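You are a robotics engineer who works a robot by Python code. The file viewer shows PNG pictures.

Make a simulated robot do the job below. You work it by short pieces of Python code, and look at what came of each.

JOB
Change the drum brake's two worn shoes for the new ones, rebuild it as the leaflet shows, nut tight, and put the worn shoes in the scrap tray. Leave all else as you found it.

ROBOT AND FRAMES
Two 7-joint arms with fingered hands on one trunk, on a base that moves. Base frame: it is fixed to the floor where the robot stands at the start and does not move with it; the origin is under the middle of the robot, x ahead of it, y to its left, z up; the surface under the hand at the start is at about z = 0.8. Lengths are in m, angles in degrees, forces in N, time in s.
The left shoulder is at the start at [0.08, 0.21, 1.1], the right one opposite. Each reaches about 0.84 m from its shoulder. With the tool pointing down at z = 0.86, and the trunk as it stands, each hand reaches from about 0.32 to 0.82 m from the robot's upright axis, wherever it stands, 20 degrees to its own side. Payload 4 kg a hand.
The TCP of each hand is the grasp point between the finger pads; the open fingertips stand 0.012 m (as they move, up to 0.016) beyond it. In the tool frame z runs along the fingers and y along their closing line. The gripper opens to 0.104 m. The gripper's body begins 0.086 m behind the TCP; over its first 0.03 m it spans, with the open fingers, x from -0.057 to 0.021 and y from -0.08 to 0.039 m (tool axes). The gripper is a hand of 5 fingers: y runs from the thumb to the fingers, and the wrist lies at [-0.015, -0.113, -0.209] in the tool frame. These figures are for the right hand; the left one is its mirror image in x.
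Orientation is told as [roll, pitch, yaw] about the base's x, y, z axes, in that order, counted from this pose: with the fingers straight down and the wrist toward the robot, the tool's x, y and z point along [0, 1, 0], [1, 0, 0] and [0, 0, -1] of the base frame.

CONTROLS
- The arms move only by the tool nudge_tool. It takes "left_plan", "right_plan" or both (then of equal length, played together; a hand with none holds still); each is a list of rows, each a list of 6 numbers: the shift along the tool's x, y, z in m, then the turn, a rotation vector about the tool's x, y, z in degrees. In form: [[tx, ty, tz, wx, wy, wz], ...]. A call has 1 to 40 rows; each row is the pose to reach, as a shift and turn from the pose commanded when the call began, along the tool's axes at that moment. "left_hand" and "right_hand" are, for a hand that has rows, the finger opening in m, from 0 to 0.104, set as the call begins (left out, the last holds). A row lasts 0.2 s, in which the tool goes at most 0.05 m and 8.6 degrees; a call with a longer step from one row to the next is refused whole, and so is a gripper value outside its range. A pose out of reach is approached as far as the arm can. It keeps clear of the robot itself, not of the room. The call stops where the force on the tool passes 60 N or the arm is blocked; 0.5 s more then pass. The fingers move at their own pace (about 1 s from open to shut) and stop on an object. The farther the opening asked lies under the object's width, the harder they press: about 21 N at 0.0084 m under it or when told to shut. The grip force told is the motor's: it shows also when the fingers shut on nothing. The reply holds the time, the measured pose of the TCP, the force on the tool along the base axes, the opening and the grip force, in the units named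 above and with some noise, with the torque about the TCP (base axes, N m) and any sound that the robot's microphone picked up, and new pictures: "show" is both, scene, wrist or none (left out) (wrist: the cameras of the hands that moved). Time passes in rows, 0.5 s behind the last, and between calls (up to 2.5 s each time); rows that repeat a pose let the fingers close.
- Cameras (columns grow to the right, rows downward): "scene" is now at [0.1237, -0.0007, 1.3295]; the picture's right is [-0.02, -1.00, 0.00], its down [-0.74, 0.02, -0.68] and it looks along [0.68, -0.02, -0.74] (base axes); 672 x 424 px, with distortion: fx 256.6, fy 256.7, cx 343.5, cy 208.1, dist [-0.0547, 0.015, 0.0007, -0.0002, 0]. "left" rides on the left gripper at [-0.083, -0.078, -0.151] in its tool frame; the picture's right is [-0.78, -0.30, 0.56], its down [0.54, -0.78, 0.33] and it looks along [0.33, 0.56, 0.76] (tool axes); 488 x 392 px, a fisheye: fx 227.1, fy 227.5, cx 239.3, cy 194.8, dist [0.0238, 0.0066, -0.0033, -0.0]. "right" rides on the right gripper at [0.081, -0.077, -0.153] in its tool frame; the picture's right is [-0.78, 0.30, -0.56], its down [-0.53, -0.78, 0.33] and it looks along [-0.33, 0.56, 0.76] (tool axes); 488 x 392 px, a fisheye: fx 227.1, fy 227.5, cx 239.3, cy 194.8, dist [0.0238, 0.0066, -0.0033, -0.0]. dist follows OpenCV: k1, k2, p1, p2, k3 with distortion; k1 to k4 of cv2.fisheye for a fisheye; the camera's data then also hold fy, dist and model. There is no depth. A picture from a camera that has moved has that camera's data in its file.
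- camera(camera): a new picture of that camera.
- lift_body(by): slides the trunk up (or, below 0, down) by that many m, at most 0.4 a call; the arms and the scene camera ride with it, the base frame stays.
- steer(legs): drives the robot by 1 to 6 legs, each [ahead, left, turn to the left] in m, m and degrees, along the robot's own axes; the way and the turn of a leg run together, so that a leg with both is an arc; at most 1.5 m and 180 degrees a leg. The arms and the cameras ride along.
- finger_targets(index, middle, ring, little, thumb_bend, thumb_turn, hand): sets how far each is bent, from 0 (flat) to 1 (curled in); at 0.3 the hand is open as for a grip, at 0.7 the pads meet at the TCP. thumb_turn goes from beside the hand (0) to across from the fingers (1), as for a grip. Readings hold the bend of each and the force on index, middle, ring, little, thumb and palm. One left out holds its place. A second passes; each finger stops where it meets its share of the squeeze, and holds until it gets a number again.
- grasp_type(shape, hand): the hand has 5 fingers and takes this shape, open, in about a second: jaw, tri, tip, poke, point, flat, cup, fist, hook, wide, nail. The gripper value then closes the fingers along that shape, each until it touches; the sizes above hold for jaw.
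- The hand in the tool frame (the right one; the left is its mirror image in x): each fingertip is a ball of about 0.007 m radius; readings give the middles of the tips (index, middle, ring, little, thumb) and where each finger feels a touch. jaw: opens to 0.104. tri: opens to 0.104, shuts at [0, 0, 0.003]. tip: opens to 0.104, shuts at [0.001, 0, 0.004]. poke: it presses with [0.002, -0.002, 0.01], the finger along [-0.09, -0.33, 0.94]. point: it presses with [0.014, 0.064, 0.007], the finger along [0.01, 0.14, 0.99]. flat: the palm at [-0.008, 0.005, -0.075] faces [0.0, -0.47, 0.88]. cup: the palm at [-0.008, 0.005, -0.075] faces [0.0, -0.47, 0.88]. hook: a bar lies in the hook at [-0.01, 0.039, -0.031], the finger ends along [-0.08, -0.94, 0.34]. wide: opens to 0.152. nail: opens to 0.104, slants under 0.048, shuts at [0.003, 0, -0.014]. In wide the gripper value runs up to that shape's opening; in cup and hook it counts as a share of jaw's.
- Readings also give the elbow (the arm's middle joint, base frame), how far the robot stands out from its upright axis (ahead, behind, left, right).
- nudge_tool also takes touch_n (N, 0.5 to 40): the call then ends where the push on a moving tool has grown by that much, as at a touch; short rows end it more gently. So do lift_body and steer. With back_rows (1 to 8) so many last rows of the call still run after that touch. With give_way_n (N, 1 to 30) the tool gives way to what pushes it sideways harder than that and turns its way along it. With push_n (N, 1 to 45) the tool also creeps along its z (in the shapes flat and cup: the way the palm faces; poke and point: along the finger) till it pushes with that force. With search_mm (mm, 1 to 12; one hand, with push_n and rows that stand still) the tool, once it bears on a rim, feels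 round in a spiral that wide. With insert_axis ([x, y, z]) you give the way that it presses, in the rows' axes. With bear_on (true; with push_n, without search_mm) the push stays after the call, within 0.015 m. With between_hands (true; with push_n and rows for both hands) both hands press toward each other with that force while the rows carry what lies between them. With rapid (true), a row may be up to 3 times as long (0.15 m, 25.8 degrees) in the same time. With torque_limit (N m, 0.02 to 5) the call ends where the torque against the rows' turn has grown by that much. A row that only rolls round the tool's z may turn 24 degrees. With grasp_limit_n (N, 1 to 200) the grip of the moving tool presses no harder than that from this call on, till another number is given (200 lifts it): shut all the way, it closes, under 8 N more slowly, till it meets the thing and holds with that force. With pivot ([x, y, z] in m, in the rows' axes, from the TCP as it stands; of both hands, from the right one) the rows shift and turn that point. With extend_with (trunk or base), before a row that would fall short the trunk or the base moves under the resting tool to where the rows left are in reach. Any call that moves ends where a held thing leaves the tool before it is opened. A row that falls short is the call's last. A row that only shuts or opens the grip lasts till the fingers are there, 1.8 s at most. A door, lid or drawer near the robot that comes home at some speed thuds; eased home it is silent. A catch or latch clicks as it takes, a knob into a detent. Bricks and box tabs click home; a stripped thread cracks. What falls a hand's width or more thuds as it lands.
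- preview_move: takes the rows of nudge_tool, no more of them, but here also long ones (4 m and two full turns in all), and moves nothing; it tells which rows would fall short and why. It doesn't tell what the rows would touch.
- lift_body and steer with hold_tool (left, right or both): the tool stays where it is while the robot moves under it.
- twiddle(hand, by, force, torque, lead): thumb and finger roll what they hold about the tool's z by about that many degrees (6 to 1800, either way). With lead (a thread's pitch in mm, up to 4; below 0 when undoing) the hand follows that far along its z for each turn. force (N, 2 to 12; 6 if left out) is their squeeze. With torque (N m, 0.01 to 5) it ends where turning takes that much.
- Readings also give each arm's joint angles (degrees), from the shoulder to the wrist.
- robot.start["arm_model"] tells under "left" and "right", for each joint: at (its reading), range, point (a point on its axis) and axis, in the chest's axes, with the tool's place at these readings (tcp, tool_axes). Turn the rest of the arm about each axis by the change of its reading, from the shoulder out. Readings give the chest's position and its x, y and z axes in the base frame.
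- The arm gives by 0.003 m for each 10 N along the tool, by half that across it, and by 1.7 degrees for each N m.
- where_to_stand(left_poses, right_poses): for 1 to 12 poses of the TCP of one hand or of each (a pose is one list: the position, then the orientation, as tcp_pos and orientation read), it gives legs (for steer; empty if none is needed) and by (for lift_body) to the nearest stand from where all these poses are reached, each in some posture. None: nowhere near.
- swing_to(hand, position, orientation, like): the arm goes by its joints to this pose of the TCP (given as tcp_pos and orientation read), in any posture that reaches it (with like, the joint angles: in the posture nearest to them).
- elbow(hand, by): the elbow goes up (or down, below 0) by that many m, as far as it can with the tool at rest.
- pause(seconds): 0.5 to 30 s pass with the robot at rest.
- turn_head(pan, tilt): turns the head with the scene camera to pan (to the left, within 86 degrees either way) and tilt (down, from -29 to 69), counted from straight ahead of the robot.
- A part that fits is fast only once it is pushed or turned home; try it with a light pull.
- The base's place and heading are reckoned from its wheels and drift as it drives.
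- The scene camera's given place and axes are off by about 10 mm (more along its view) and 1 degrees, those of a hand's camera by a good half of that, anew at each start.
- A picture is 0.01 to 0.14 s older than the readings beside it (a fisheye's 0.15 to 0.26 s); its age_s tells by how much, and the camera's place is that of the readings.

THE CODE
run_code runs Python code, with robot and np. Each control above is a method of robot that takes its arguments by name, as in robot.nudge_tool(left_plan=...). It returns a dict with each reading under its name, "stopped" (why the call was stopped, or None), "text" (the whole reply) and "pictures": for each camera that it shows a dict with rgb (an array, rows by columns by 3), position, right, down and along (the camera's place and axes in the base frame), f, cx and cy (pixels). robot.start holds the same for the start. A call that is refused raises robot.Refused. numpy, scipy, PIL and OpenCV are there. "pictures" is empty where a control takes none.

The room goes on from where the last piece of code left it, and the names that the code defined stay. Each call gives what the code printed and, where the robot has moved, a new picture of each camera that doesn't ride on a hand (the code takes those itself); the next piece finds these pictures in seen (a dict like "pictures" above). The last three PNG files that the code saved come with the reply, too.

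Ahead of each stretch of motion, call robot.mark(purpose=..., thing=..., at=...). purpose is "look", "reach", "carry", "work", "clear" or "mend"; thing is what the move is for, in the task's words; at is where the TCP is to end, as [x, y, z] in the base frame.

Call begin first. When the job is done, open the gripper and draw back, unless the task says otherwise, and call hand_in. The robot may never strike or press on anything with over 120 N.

Request:
begin()

```text
The code runs in /workdir/runs/start0.
time_s: 0.0
left_tcp_pos: [0.4753, 0.3019, 1.0052]
left_orientation: [-0.1, 0.1, 0.0]
left_force: [0.0, 0.1, -0.1]
left_moment: [0.02, -0.03, -0.03]
left_finger_gap: 0.1038
left_grasp_force: 0.1
left_shape: jaw
left_bend: [0.3, 0.3, 0.3, 0.3, 0.3, 0.97]
left_finger forces: [0.0, 0.1, 0.0, 0.0, 0.0, 0.0]
left_fingertips: [[-0.0061, 0.0576, 0.003], [0.011, 0.0592, 0.0044], [0.0281, 0.061, 0.0003], [0.0438, 0.0579, -0.0195], [-0.0002, -0.0586, 0.0017]]
left_joint angles: [48.2, 64.3, -32.1, 107.9, 47.9, -115.4, 18.2]
left_elbow: [0.2488, 0.4141, 0.9542]
right_tcp_pos: [0.5795, -0.1213, 1.1011]
right_orientation: [-0.1, 0.0, 0.0]
right_force: [0.2, 0.4, -0.4]
right_moment: [0.02, 0.02, 0.0]
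right_finger_gap: 0.1036
right_grasp_force: 0.0
right_shape: jaw
right_bend: [0.3, 0.3, 0.3, 0.3, 0.3, 0.97]
right_finger forces: [0.1, 0.0, 0.0, 0.0, 0.1, 0.0]
right_fingertips: [[0.0061, 0.0583, 0.0023], [-0.0112, 0.0595, 0.0042], [-0.0281, 0.0587, -0.0002], [-0.0426, 0.0576, -0.0192], [0.0001, -0.0587, 0.0018]]
right_joint angles: [-25.0, 82.4, 20.3, 77.5, -32.8, -115.5, -10.6]
right_elbow: [0.3458, -0.077, 1.0431]
trunk travel left (down, up): [-0.475, 0.365]
robot x, y, heading: [0.0015, 0.0003, -0.3]
stands out: [0.655, 0.27, 0.486, 0.295]
chest position: [0.0037, 0.0025, 1.099]
chest axes: [[1.0, 0.0, -0.0029], [0.0, 1.0, -0.0011], [0.0029, 0.0011, 1.0]]
head pan, tilt: [-1.3, 47.2]
at 0 s; pictures: scene
```

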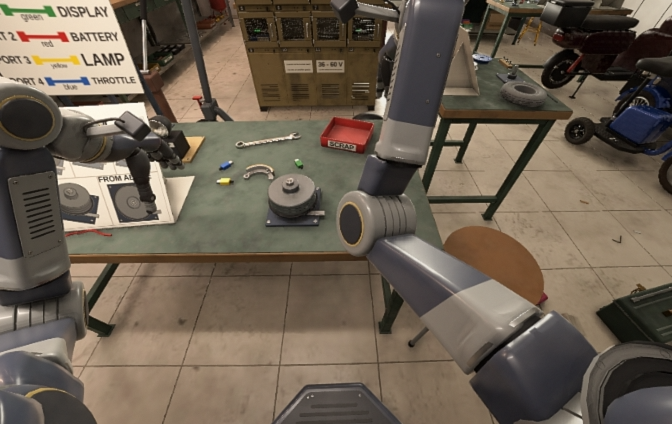

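```python
from PIL import Image
import cv2, os
print(robot.start.keys())
print(robot.start['arm_model'])
P={}
for c in ['scene','left','right']:
    r=robot.camera(camera=c)
    P[c]=r['pictures'][c]
    print(c,{k:v for k,v in P[c].items() if k!='rgb'})
def save(p,name,box=None,s=2):
    im=Image.fromarray(p['rgb'])
    if box: im=im.crop(box)
    im=im.resize((int(im.width*s),int(im.height*s)),Image.LANCZOS)
    im.save(name)
save(P['scene'],'s.png',(0,80,400,280),4)
save(P['left'],'l.png',None,2.5)
save(P['right'],'r.png',None,2.5)
```

```text
dict_keys(['stopped', 'text', 'time_s', 'left_tcp_pos', 'left_orientation', 'left_force', 'left_moment', 'left_finger_gap', 'left_grasp_force', 'left_shape', 'left_bend', 'left_finger forces', 'left_fingertips', 'left_joint angles', 'left_elbow', 'right_tcp_pos', 'right_orientation', 'right_force', 'right_moment', 'right_finger_gap', 'right_grasp_force', 'right_shape', 'right_bend', 'right_finger forces', 'right_fingertips', 'right_joint angles', 'right_elbow', 'trunk travel left (down, up)', 'robot x, y, heading', 'stands out', 'chest position', 'chest axes', 'head pan, tilt', 'pictures', 'arm_model'])
{'left': {'at': [48.19, 64.27, -32.07, 107.92, 47.87, -115.43, 18.22], 'range': [[-107.0, 107.0], [-66.0, 124.0], [-147.0, 147.0], [2.0, 147.0], [-164.0, 164.0], [-115.0, 115.0], [-172.0, 172.0]], 'point': [[0.0766, 0.2088, 0.0705], [0.0768, 0.2088, 0.0005], [0.1309, 0.2693, -0.0383], [0.2446, 0.412, -0.1443], [0.2697, 0.3725, -0.0581], [0.356, 0.3147, 0.1175], [0.3983, 0.3148, 0.0618]], 'axis': [[-0.0029, -0.0011, 1.0], [0.7453, -0.6667, 0.0015], [-0.6018, -0.6719, 0.4317], [0.4793, -0.7363, -0.4777], [-0.4226, 0.2834, -0.8609], [-0.2489, -0.9496, -0.1904], [-0.6056, -0.0009, 0.7958]], 'slides': [False, False, False, False, False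, False, False], 'tcp': [0.4704, 0.2999, -0.0912], 'tool_axes': [[0.0, 1.0, 0.0011], [1.0, 0.0, 0.0047], [0.0047, 0.0011, -1.0]]}, 'right': {'at': [-25.0, 82.36, 20.32, 77.52, -32.8, -115.5, -10.56], 'range': [[-107.0, 107.0], [-66.0, 124.0], [-147.0, 147.0], [2.0, 147.0], [-164.0, 164.0], [-115.0, 115.0], [-172.0, 172.0]], 'point': [[0.0766, -0.2112, 0.0701], [0.0768, -0.2112, 0.0001], [0.1577, -0.1734, -0.0116], [0.3412, -0.0802, -0.0574], [0.3675, -0.1055, 0.0336], [0.4583, -0.1394, 0.2131], [0.5007, -0.1394, 0.1574]], 'axis': [[0.0029, 0.0011, -1.0], [0.4227, -0.9063, 0.0003], [0.8986, 0.4191, -0.1298], [0.3556, -0.869, -0.3441], [0.4451, -0.1663, 0.8799], [-0.1463, -0.9829, -0.1117], [0.6057, 0.0003, -0.7957]], 'slides': [False, False, False, False, False, False, False], 'tcp': [0.5728, -0.1243, 0.0044], 'tool_axes': [[0.0005, 1.0, 0.0007], [1.0, -0.0005, 0.0049], [0.0049, 0.0007, -1.0]]}}
scene {'position': array([ 1.2370e-01, -7.0000e-04,  1.3295e+00]), 'right': array([-0.0231, -0.9997,  0.0011]), 'down': array([-0.7351,  0.0162, -0.6777]), 'along': array([ 0.6775, -0.0165, -0.7353]), 'f': 256.6, 'cx': 343.5, 'cy': 208.1, 'fy': 256.7, 'dist': array([-0.0547,  0.015 ,  0.0007, -0.0002,  0.    ]), 'model': 'radial', 'age_s': 0.111}
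left {'position': array([0.3972, 0.2208, 1.1554]), 'right': array([-0.2966, -0.7771, -0.555 ]), 'down': array([-0.7767,  0.5345, -0.3333]), 'along': array([ 0.5556,  0.3322, -0.7622]), 'f': 227.1, 'cx': 239.3, 'cy': 194.8, 'fy': 227.5, 'dist': array([ 0.0238,  0.0066, -0.0033, -0.    ]), 'model': 'fisheye', 'age_s': 0.199}
right {'position': array([ 0.5039, -0.0399,  1.2532]), 'right': array([ 0.2965, -0.7753,  0.5578]), 'down': array([-0.7772, -0.5352, -0.3308]), 'along': array([ 0.555 , -0.3354, -0.7612]), 'f': 227.1, 'cx': 239.3, 'cy': 194.8, 'fy': 227.5, 'dist': array([ 0.0238,  0.0066, -0.0033, -0.    ]), 'model': 'fisheye', 'age_s': 0.206}
at 0 s; pictures: s.png, l.png, r.png
```

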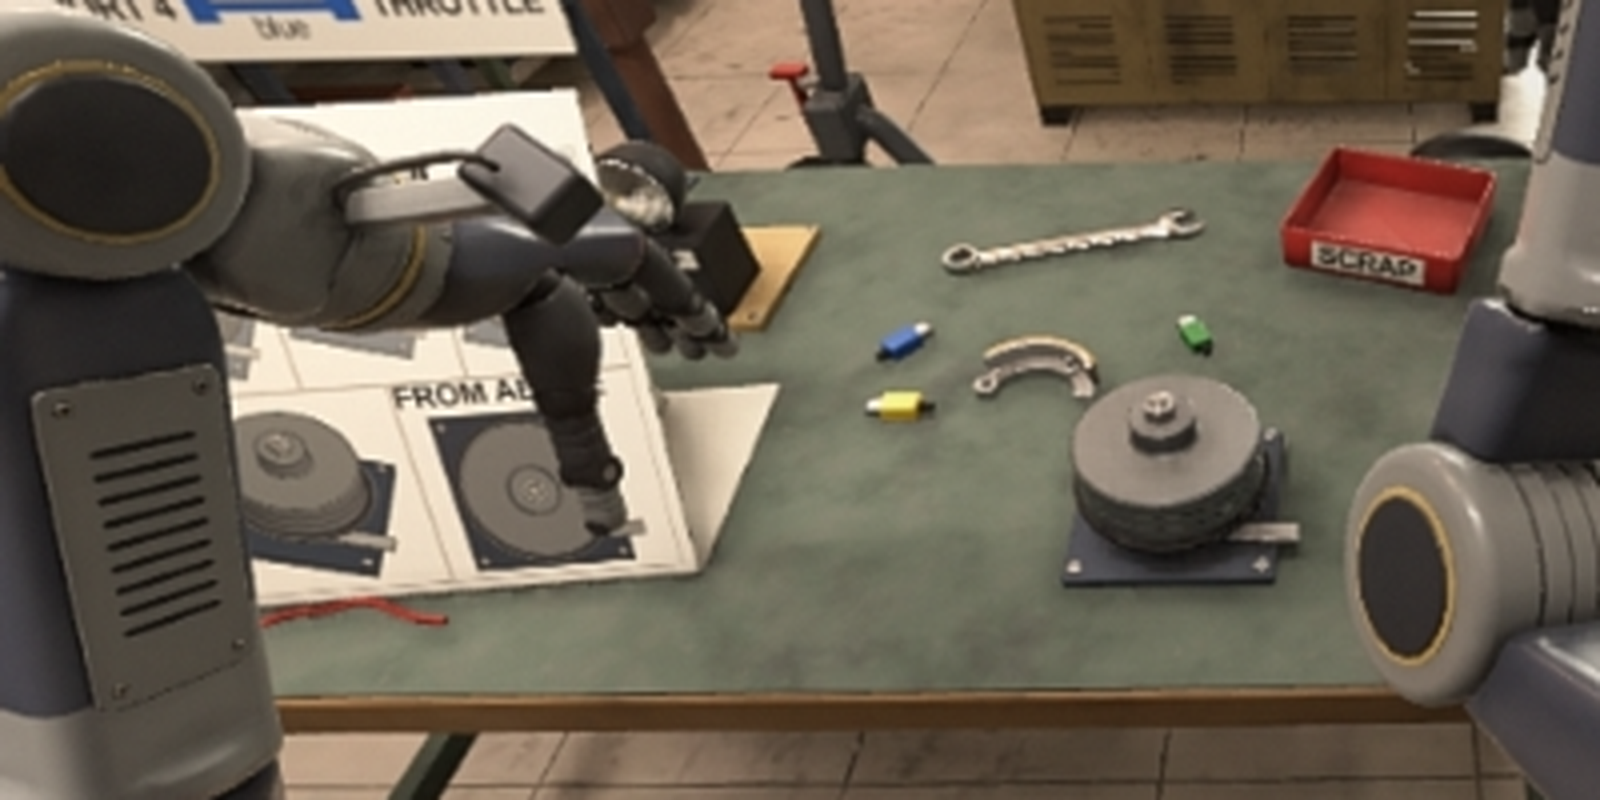

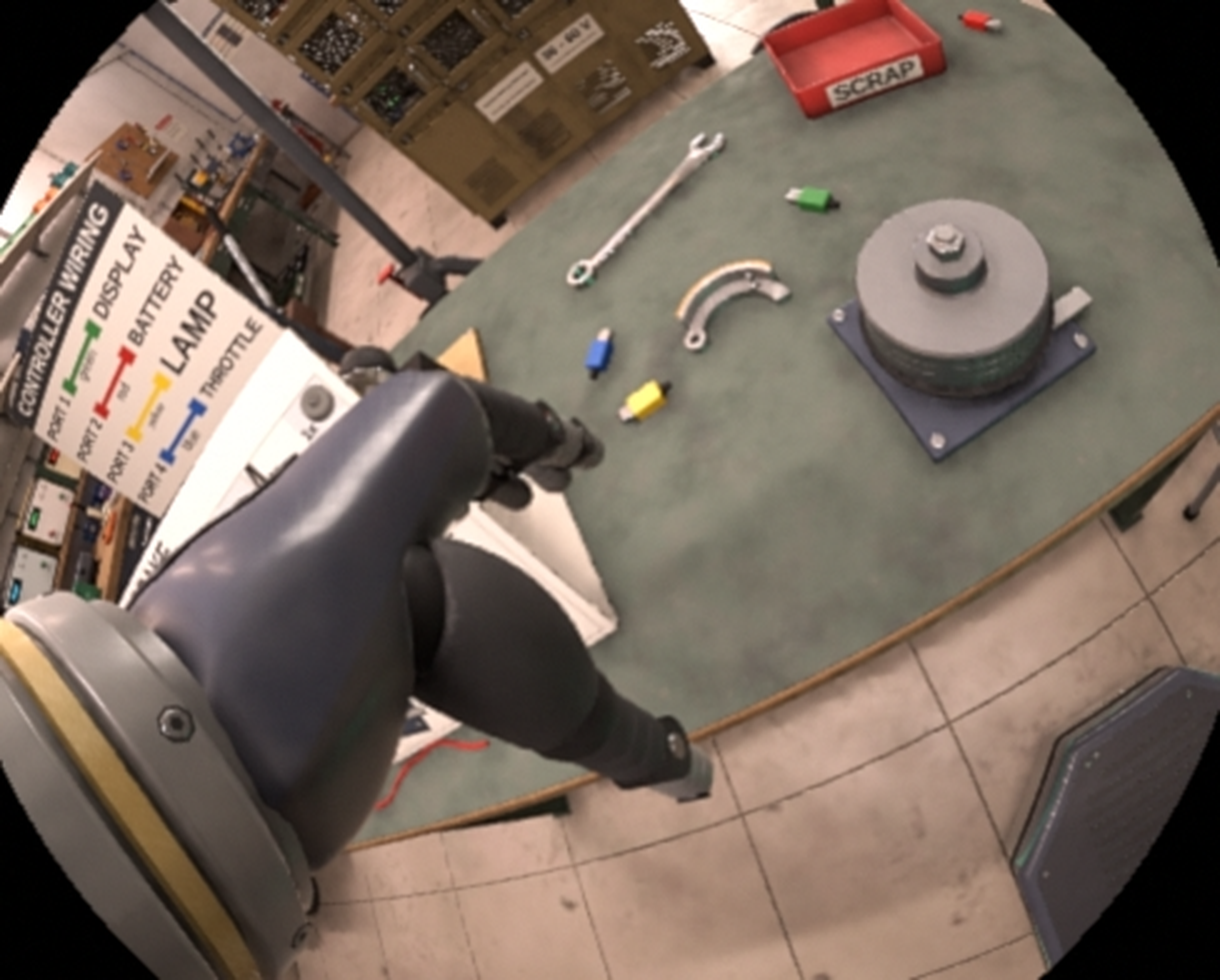

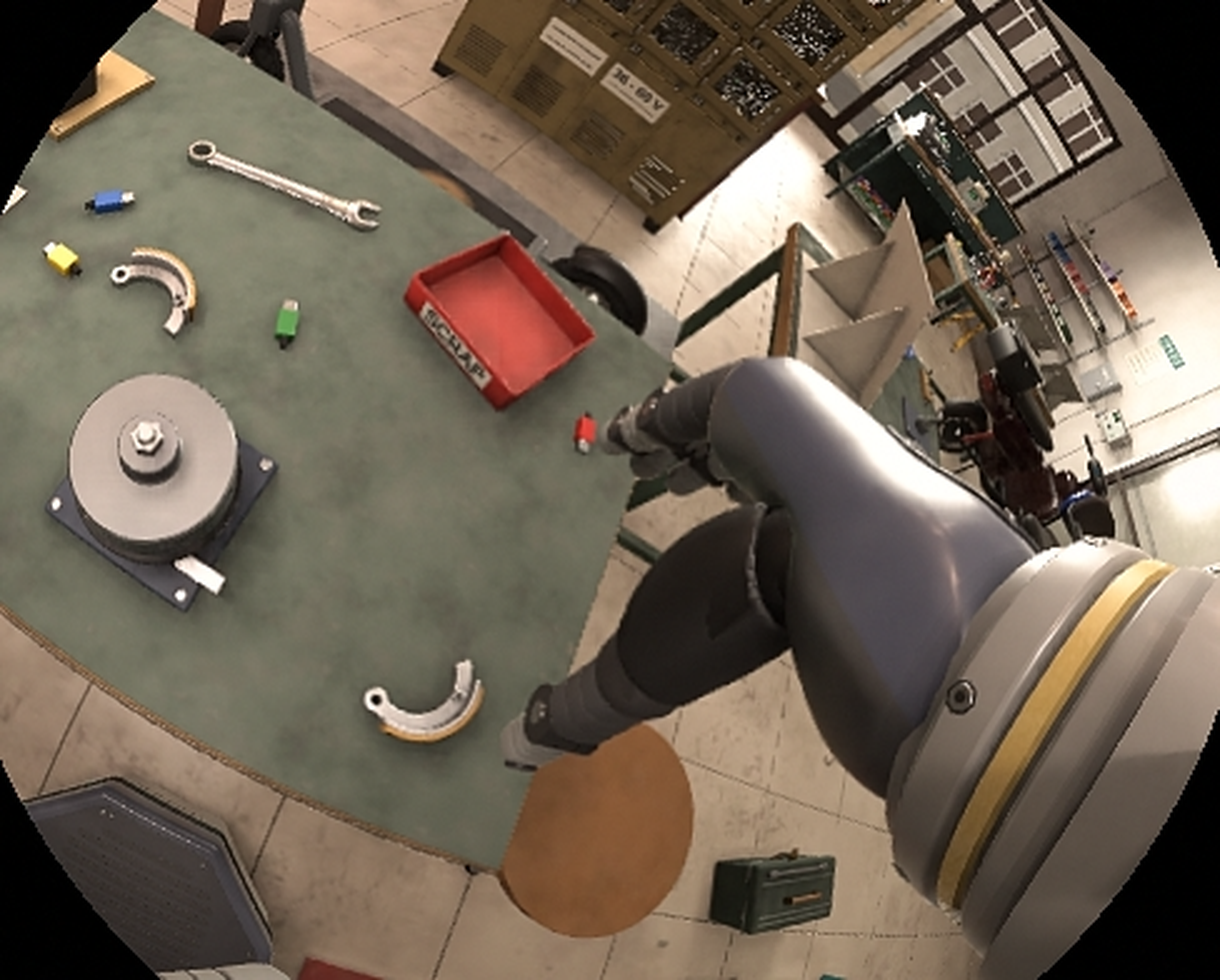

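```python
from scipy.spatial.transform import Rotation as Rot
np.set_printoptions(precision=4,suppress=True,linewidth=160)
def Kof(p): return np.array([[p['f'],0,p['cx']],[0,p.get('fy',p['f']),p['cy']],[0,0,1.]])
def Rc(p):
    R=np.stack([p['right'],p['down'],p['along']],1).astype(float)
    u,s,vt=np.linalg.svd(R); return u@vt
def ray(p,uv):
    uv=np.array(uv,float).reshape(-1,1,2)
    if p['model']=='fisheye': n=cv2.fisheye.undistortPoints(uv,Kof(p),np.array(p['dist'],float))
    else: n=cv2.undistortPointsIter(uv,Kof(p),np.array(p['dist'],float),None,None,(3,50,1e-9))
    n=n.reshape(-1,2); d=np.c_[n,np.ones(len(n))]@Rc(p).T
    d/=np.linalg.norm(d,axis=1)[:,None]
    return d[0] if len(d)==1 else d
def proj(p,X):
    X=np.array(X,float).reshape(-1,3); c=((X-p['position'])@Rc(p)).reshape(-1,1,3)
    if p['model']=='fisheye': uv,_=cv2.fisheye.projectPoints(c,np.zeros(3),np.zeros(3),Kof(p),np.array(p['dist'],float))
    else: uv,_=cv2.projectPoints(c,np.zeros(3),np.zeros(3),Kof(p),np.array(p['dist'],float))
    uv=uv.reshape(-1,2); return uv[0] if len(uv)==1 else uv
def onz(p,uv,z):
    d=ray(p,uv); o=np.array(p['position'])
    if d.ndim==1: return o+d*(z-o[2])/d[2]
    return o+d*((z-o[2])/d[:,2])[:,None]
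def tri(obs):
    A=np.zeros((3,3));b=np.zeros(3)
    for p,uv in obs:
        d=ray(p,uv);M=np.eye(3)-np.outer(d,d);A+=M;b+=M@p['position']
    X=np.linalg.solve(A,b)
    return X,[np.round(proj(p,X)-np.array(uv),1) for p,uv in obs]
S=lambda u,v:(P['scene'],(u/4-.375,v/4+80-.375))
L=lambda u,v:(P['left'],(u/2.5-.3,v/2.5-.3))
R_=lambda u,v:(P['right'],(u/2.5-.3,v/2.5-.3))
for n,o in dict(nut=[S(1160,399),L(944,236),R_(146,433)],ring=[S(961,256),L(580,273),R_(201,152)],
  eye=[S(986,383),L(694,340),R_(121,274)],screwNL=[S(1074,566),L(937,441),R_(56,504)],screwNR=[S(1262,564),L(1080,341),R_(181,595)],
  yellow=[S(901,404),L(645,400),R_(61,258)],green=[S(1194,334),L(815,200),R_(287,322)],lever=[S(1297,531),L(1084,294),R_(220,584)]).items():
    print(n,*tri(o))
print(onz(*R_(375,698),0.805),onz(*R_(465,665),0.805))
def ortho(p,c,half,z,res=0.0005):
    n=int(2*half/res)
    xs=c[0]+half-(np.arange(n)+.5)*res; ys=c[1]+half-(np.arange(n)+.5)*res
    X,Y=np.meshgrid(xs,ys,indexing='ij')
    uv=proj(p,np.c_[X.ravel(),Y.ravel(),np.full(X.size,z)]).reshape(n,n,2).astype(np.float32)
    return cv2.remap(p['rgb'],uv[...,0],uv[...,1],cv2.INTER_CUBIC)
Image.fromarray(ortho(P['right'],(0.65,0.05),0.45,0.8,0.0008)).save('o.png')
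```

```text
nut [0.5861 0.1005 0.924 ] [array([6.7, 2.1]), array([-8.4, -4.1]), array([-8.4,  0.5])]
ring [0.8606 0.3077 0.8426] [array([6.6, 2.9]), array([-5.4, -0.7]), array([-3.9, -1.9])]
eye [0.7046 0.2525 0.8378] [array([6.8, 2.3]), array([-6.5, -1.5]), array([-5.2, -0.8])]
screwNL [0.5286 0.1583 0.8413] [array([6.9, 1.5]), array([-6.7, -2.9]), array([-7.3,  0.1])]
screwNR [0.5282 0.0445 0.8423] [array([6. , 1.1]), array([-6.3, -4.1]), array([-8.,  1.])]
yellow [0.6839 0.3099 0.8368] [array([6.9, 2.4]), array([-6.7, -0.9]), array([-4.4, -0.7])]
green [0.75   0.1039 0.8459] [array([6.1, 1.9]), array([-6.4, -3.3]), array([-6.7,  0.1])]
lever [0.5475 0.0233 0.8513] [array([5.8, 0.9]), array([-6.6, -4.3]), array([-8. ,  1.6])]
[ 0.5473 -0.1252  0.805 ] [ 0.605  -0.1815  0.805 ]
at 0 s; pictures: o.png
```

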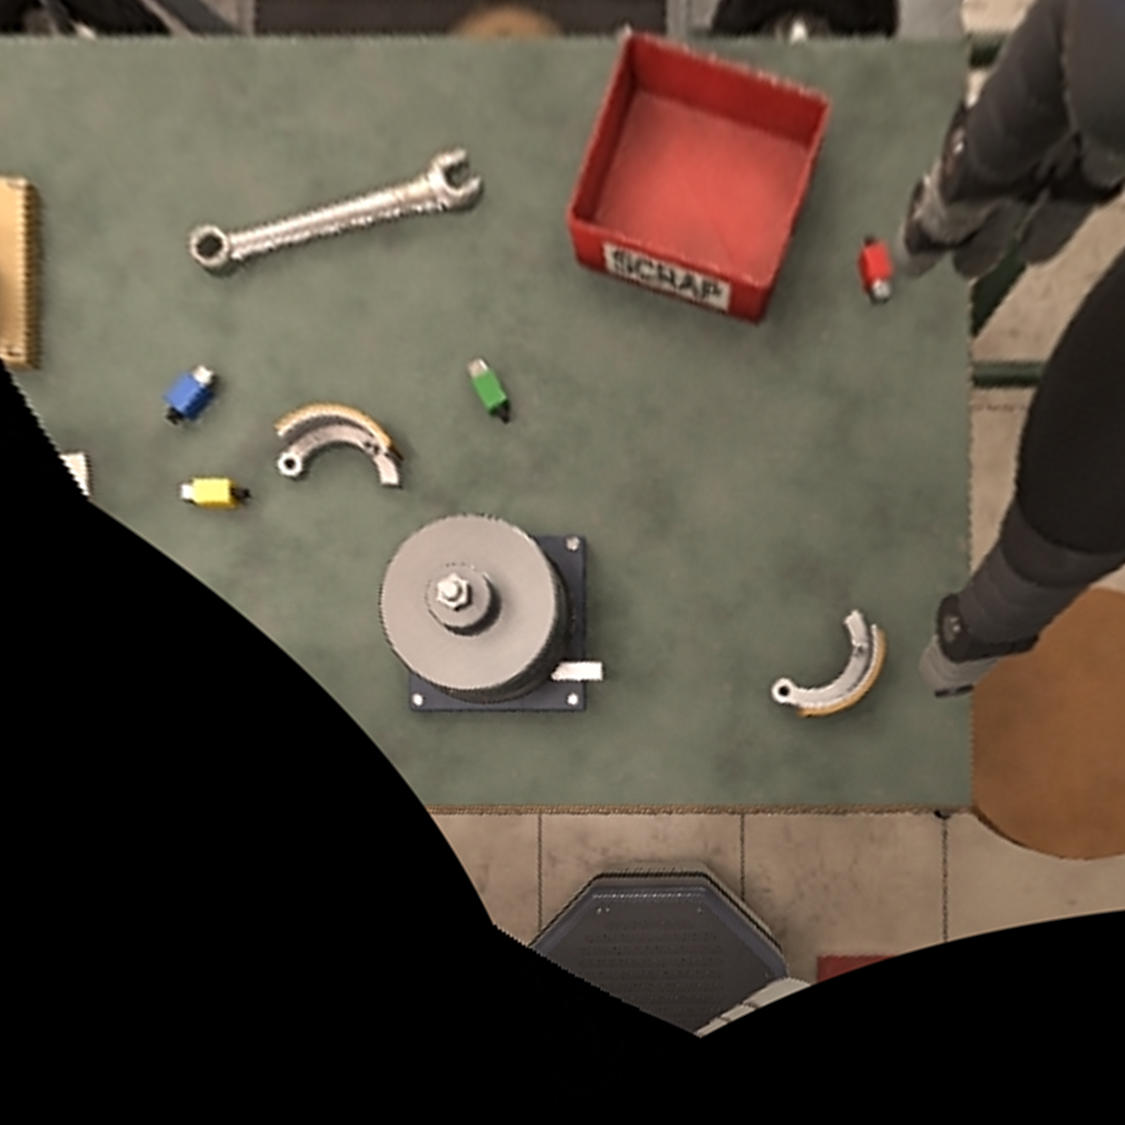

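```python
from scipy.spatial.transform import Slerp
R0=np.array([[0,1,0],[1,0,0],[0,0,-1.]]).T
def Rof(o): return Rot.from_euler('xyz',o,degrees=True).as_matrix()@R0
def Oof(R): return Rot.from_matrix(R@R0.T).as_euler('xyz',degrees=True)
ST={'r':robot.start}
def upd(r):
    if 'left_tcp_pos' in r: ST['r']=r
    return r
def pose(h):
    r=ST['r']; return np.array(r[h+'_tcp_pos'],float),Rof(r[h+'_orientation'])
def rows_for(h,wps,step=0.04,ang=7.5,start=None,n=None,smooth=True,hold=0):
    p0,Ra=start or pose(h)
    ps=[p0]+[np.array(w[0],float) for w in wps]; Rs=[Ra]+[w[1] if np.ndim(w[1])==2 else Rof(w[1]) for w in wps]
    d=[max(np.linalg.norm(ps[i+1]-ps[i])/step,np.degrees(Rot.from_matrix(Rs[i].T@Rs[i+1]).magnitude())/ang,1e-3) for i in range(len(wps))]
    T=np.r_[0,np.cumsum(d)]; N=n or max(1,int(np.ceil(T[-1])))
    sl=Slerp(T,Rot.from_matrix(np.array(Rs))); rows=[]
    for k in range(1,N+1):
        t=min(T[-1]*k/N,T[-1]); p=np.array([np.interp(t,T,[q[j] for q in ps]) for j in range(3)])
        rows.append(list(Ra.T@(p-p0))+list(np.degrees(Rot.from_matrix(Ra.T@sl(t).as_matrix()).as_rotvec())))
    rows+= [rows[-1]]*hold
    return [[float(x) for x in r] for r in rows]
def brief(r,h):
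    print(h,'t',r.get('time_s'),'stop:',r['stopped'],'| p',r[h+'_tcp_pos'],'o',r[h+'_orientation'],'F',r[h+'_force'],'M',r[h+'_moment'],'gap',r[h+'_finger_gap'],'gf',r[h+'_grasp_force'],'ff',r.get(h+'_finger forces'))
    ex=[l for l in r['text'].split('\n') if not l.startswith(('left_','right_','time_s','trunk travel','robot x','stands out','chest ','head pan'))]
    if any(e.strip() for e in ex): print('   ',' / '.join(ex))
def go(h,wps,grip=None,step=0.04,ang=7.5,hold=0,n=None,**kw):
    rows=rows_for(h,wps,step,ang,hold=hold,n=n)
    a={h+'_plan':rows}
    if grip is not None: a[h+'_hand']=grip
    r=upd(robot.nudge_tool(**a,**kw)); brief(r,h); return r
def prev(h,wps,**kw):
    r=robot.preview_move(**{h+'_plan':rows_for(h,wps,**kw)}); print(r['text'][:900]); return r
PICS={}
def snap(c,name):
    r=robot.camera(camera=c); p=dict(r['pictures'][c]); upd(r); p['cam']=c
    if c!='scene': p['tcp']=pose(c)
    p['base']=ST['r']['robot x, y, heading']
    PICS[name]=p; return p
for c in P:
    P[c]['cam']=c; PICS[c+'0']=P[c]
    if c!='scene': P[c]['tcp']=pose(c)
print(robot.camera(camera='left').keys())
print(tri([S(697,572),L(617,628)]),tri([S(576,90),L(290,328)]))
print(onz(*S(260,607),0.83))
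prev('left',[((0.38,0.50,1.0),(0,-10,35))])
```

```text
dict_keys(['stopped', 'text', 'taken', 'pictures'])
(array([0.5007, 0.367 , 0.8866]), [array([ 4.9, -1.8]), array([-3.7,  6.3])]) (array([0.6818, 0.4187, 1.0744]), [array([7.9, 3.7]), array([-9.9,  2.8])])
[0.5198 0.7001 0.83  ]
every row is in reach
left fingertips at the last pose, as now bent (base frame): [[0.431, 0.527, 1.008], [0.422, 0.542, 1.008], [0.412, 0.556, 1.012], [0.398, 0.565, 1.03], [0.333, 0.466, 0.989]]
at 0 s; pictures: scene
```

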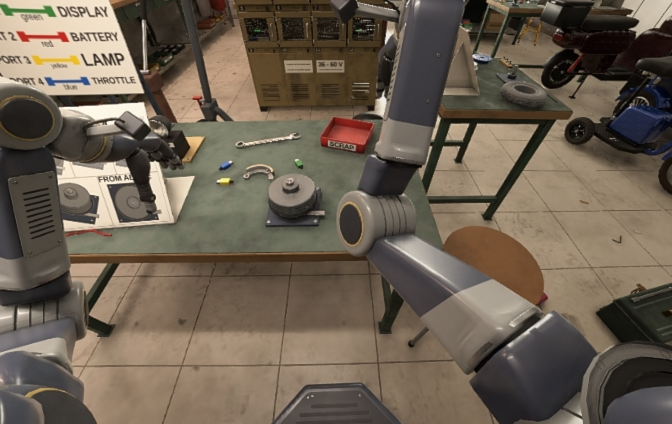

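```python
CAM={'left':(np.array([-0.083,-0.078,-0.151]),),'right':(np.array([0.081,-0.077,-0.153]),)}
REL={}
for h in ['left','right']:
    p=P[h]; t,R=p['tcp']; REL[h]=(R.T@(p['position']-t),R.T@Rc(p)); print(h,REL[h])
def vcam(h,pos,o):
    R=o if np.ndim(o)==2 else Rof(o); q=dict(P[h]); q['position']=np.array(pos)+R@REL[h][0]; M=R@REL[h][1]
    q['right'],q['down'],q['along']=M[:,0],M[:,1],M[:,2]; return q
from PIL import ImageDraw
cor=np.array([[0.55,0.40,0.83],[0.55,0.76,0.83],[0.70,0.76,1.06],[0.70,0.40,1.06],[0.55,0.40,0.83]])
pts=np.concatenate([np.linspace(cor[i],cor[i+1],10) for i in range(4)])
im=Image.fromarray(P['left']['rgb']).resize((976,784)); d=ImageDraw.Draw(im)
for col,pos,o in [('red',(0.40,0.58,1.0),(0,-18,35)),('blue',(0.38,0.62,1.02),(0,-15,50)),('yellow',(0.42,0.66,1.02),(0,-15,40))]:
    q=vcam('left',pos,o); print(q['position']); d.line([tuple(x*2) for x in proj(q,pts)],fill=col,width=2)
    prev('left',[(pos,o)])
im.save('l.png')
```

```text
left (array([-0.0814, -0.0784, -0.1499]), array([[-0.7762,  0.5351,  0.3335],
       [-0.2957, -0.7761,  0.557 ],
       [ 0.5569,  0.3337,  0.7606]]))
right (array([ 0.0811, -0.0756, -0.1522]), array([[-0.7762, -0.5347, -0.3341],
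       [ 0.2965, -0.7772,  0.555 ],
       [-0.5564,  0.3318,  0.7618]]))
[0.3477 0.444  1.1184]
every row is in reach
left fingertips at the last pose, as now bent (base frame): [[0.449, 0.606, 1.017], [0.441, 0.621, 1.016], [0.431, 0.635, 1.02], [0.415, 0.642, 1.037], [0.354, 0.547, 0.981]]
[0.3687 0.48   1.1445]
every row is in reach
left fingertips at the last pose, as now bent (base frame): [[0.421, 0.659, 1.034], [0.409, 0.671, 1.033], [0.396, 0.682, 1.037], [0.379, 0.685, 1.055], [0.344, 0.576, 1.004]]
[0.3846 0.5241 1.1445]
every row is in reach
left fingertips at the last pose, as now bent (base frame): [[0.467, 0.691, 1.034], [0.457, 0.705, 1.033], [0.446, 0.718, 1.037], [0.431, 0.724, 1.055], [0.377, 0.623, 1.004]]
at 0 s; pictures: scene, l.png
```

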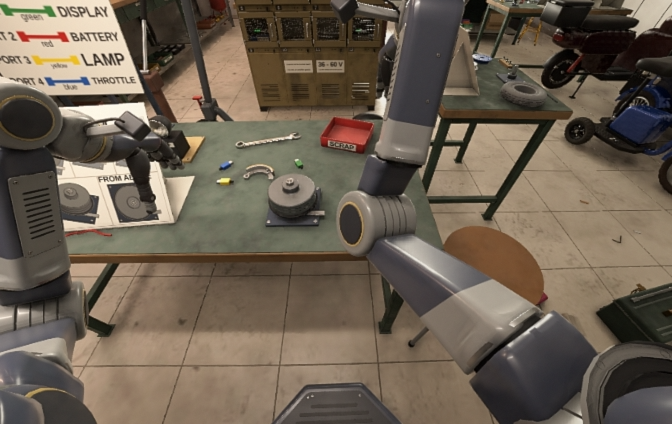

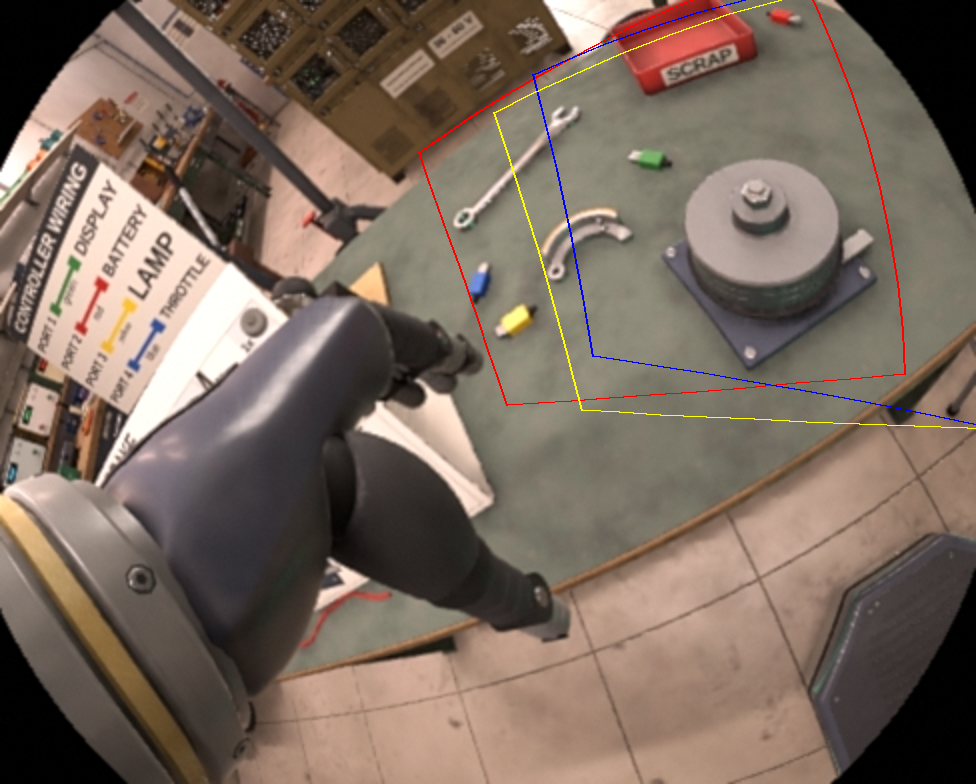

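```python
robot.mark(purpose='look',thing='leaflet',at=[0.40,0.56,1.02])
r=go('left',[((0.40,0.56,1.02),(0,-25,30))])
p=snap('left','leaf1'); save(p,'l.png',None,3)
q=snap('scene','scene1'); save(q,'s.png',(0,80,260,260),5)
```

```text
left t 2.4 stop: None | p [0.4014, 0.5605, 1.0218] o [-0.1, -24.9, 29.8] F [0.9, 0.1, -1.4] M [0.0, 0.0, 0.02] gap 0.1038 gf 0.0 ff [0.0, 0.1, 0.0, 0.1, 0.0, 0.0]
    left joints allow a turn about the tool's z of: [150.0, -60.0]
at 2 s; pictures: scene, l.png, s.png
```

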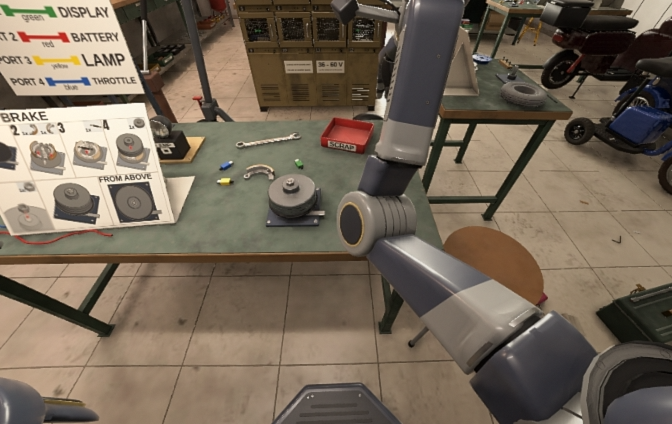

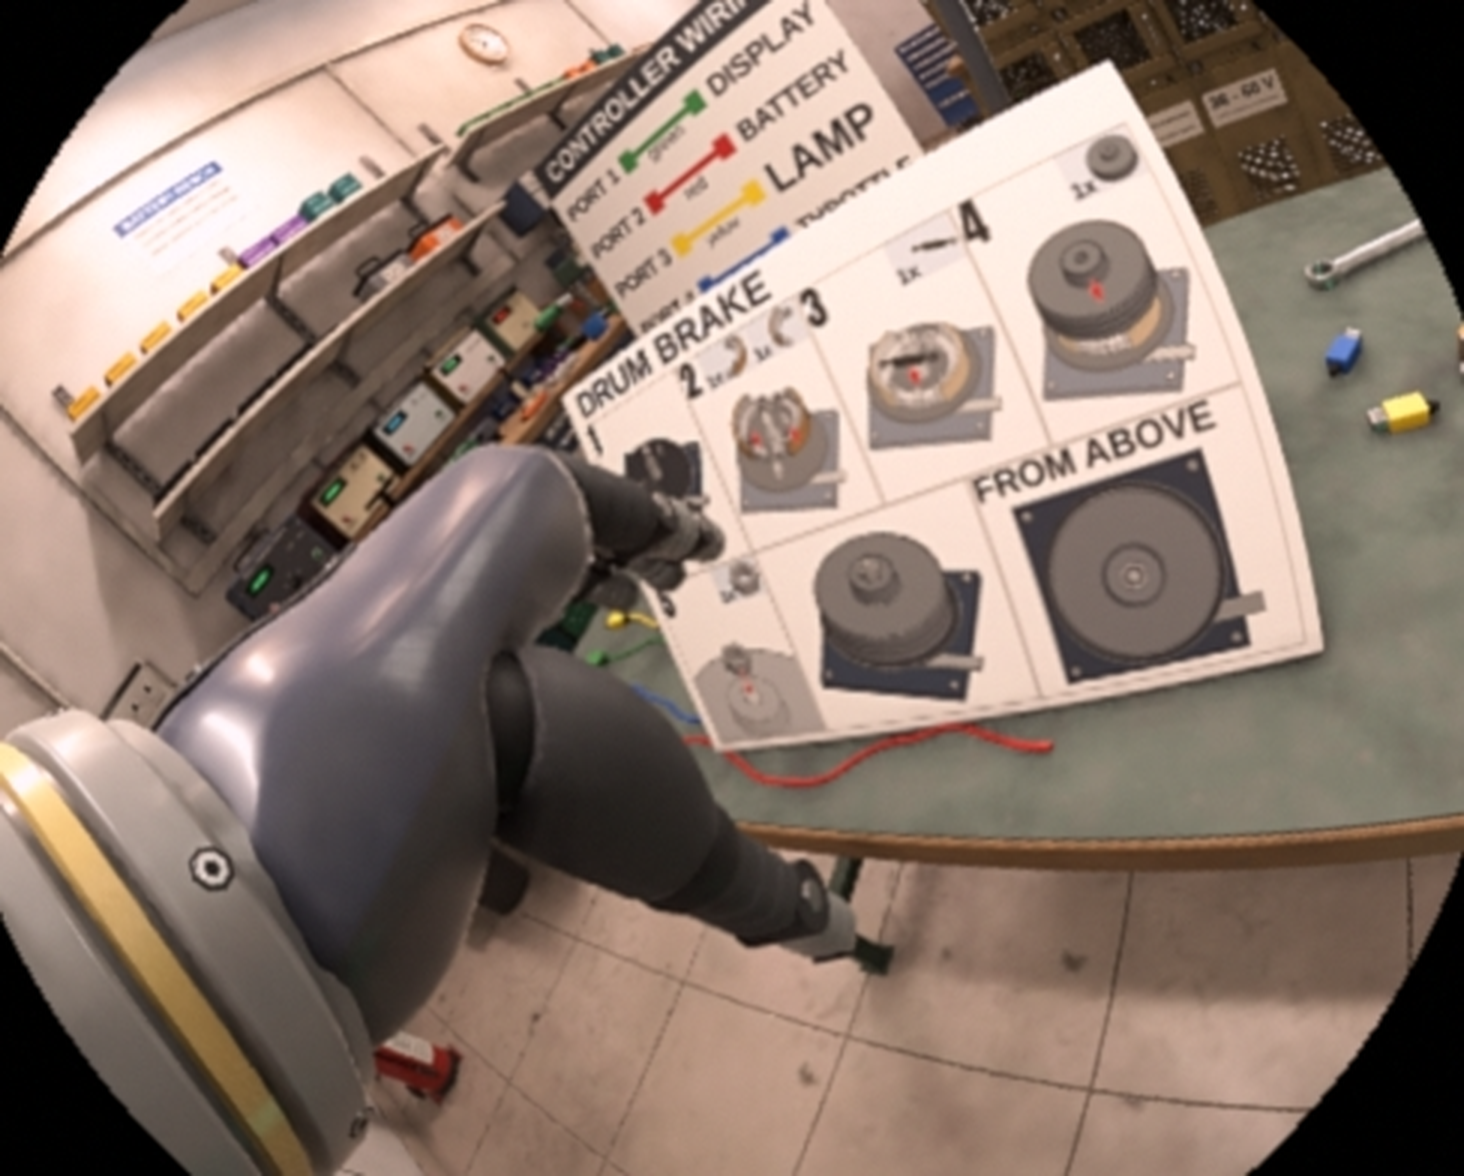

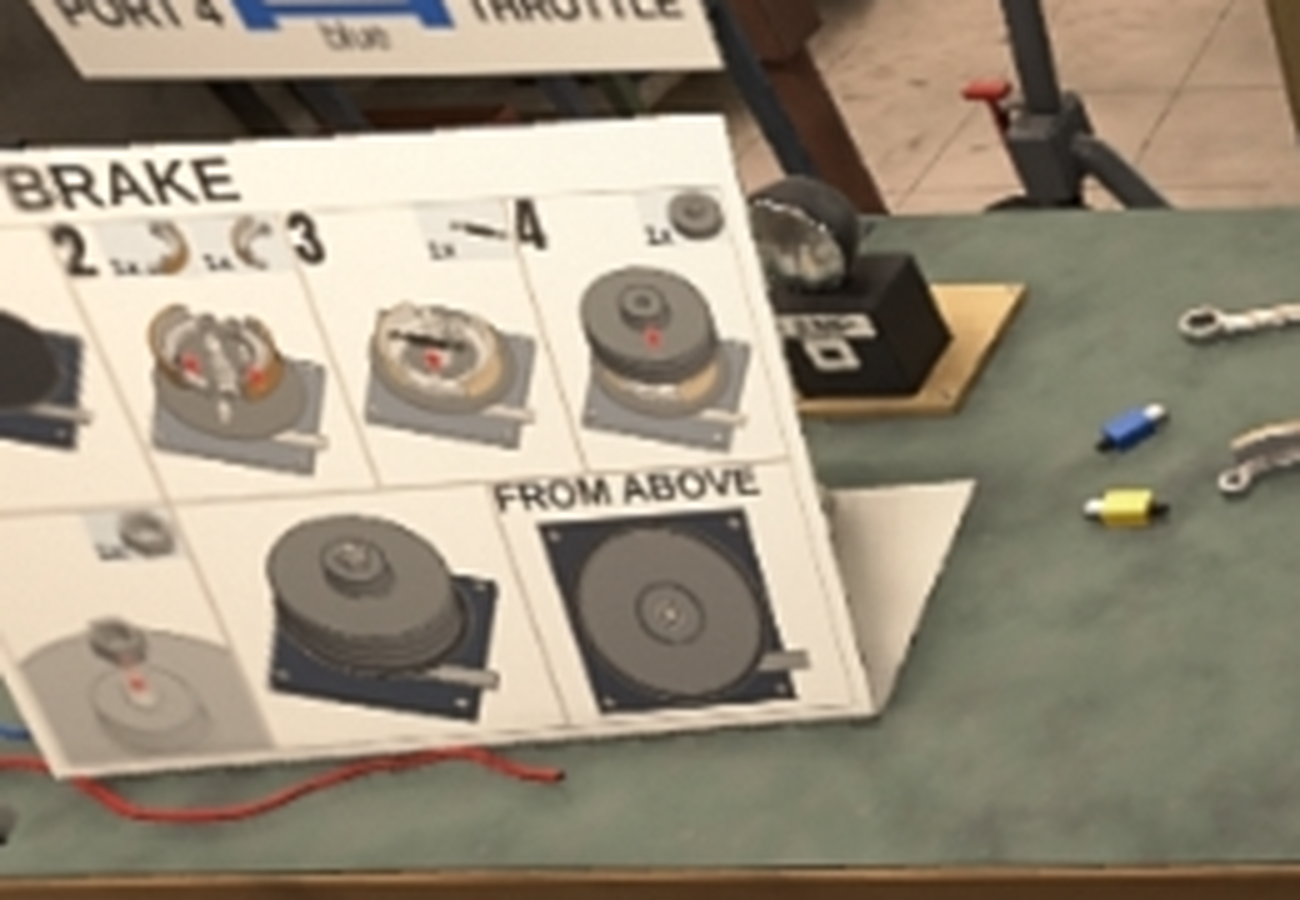

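```python
def snapn(c,name,n=5):
    ims=[]
    for i in range(n):
        p=snap(c,name); ims.append(p['rgb'].astype(np.float32))
    p['rgb']=np.clip(np.mean(ims,0)+.5,0,255).astype(np.uint8); PICS[name]=p; return p
p=snapn('left','leaf1',8)
def sharp(a,s=1.0,k=1.0):
    a=a.astype(np.float32); return np.clip(a+k*(a-cv2.GaussianBlur(a,(0,0),s)),0,255).astype(np.uint8)
def zoom(p,name,box,s,k=0.8):
    save(dict(rgb=sharp(p['rgb'],1.0,k)),name,box,s)
zoom(p,'l.png',(190,60,350,190),9)
q=snapn('scene','scene1',6); zoom(q,'s.png',(0,110,160,185),9)
```

```text
at 2 s; pictures: l.png, s.png
```

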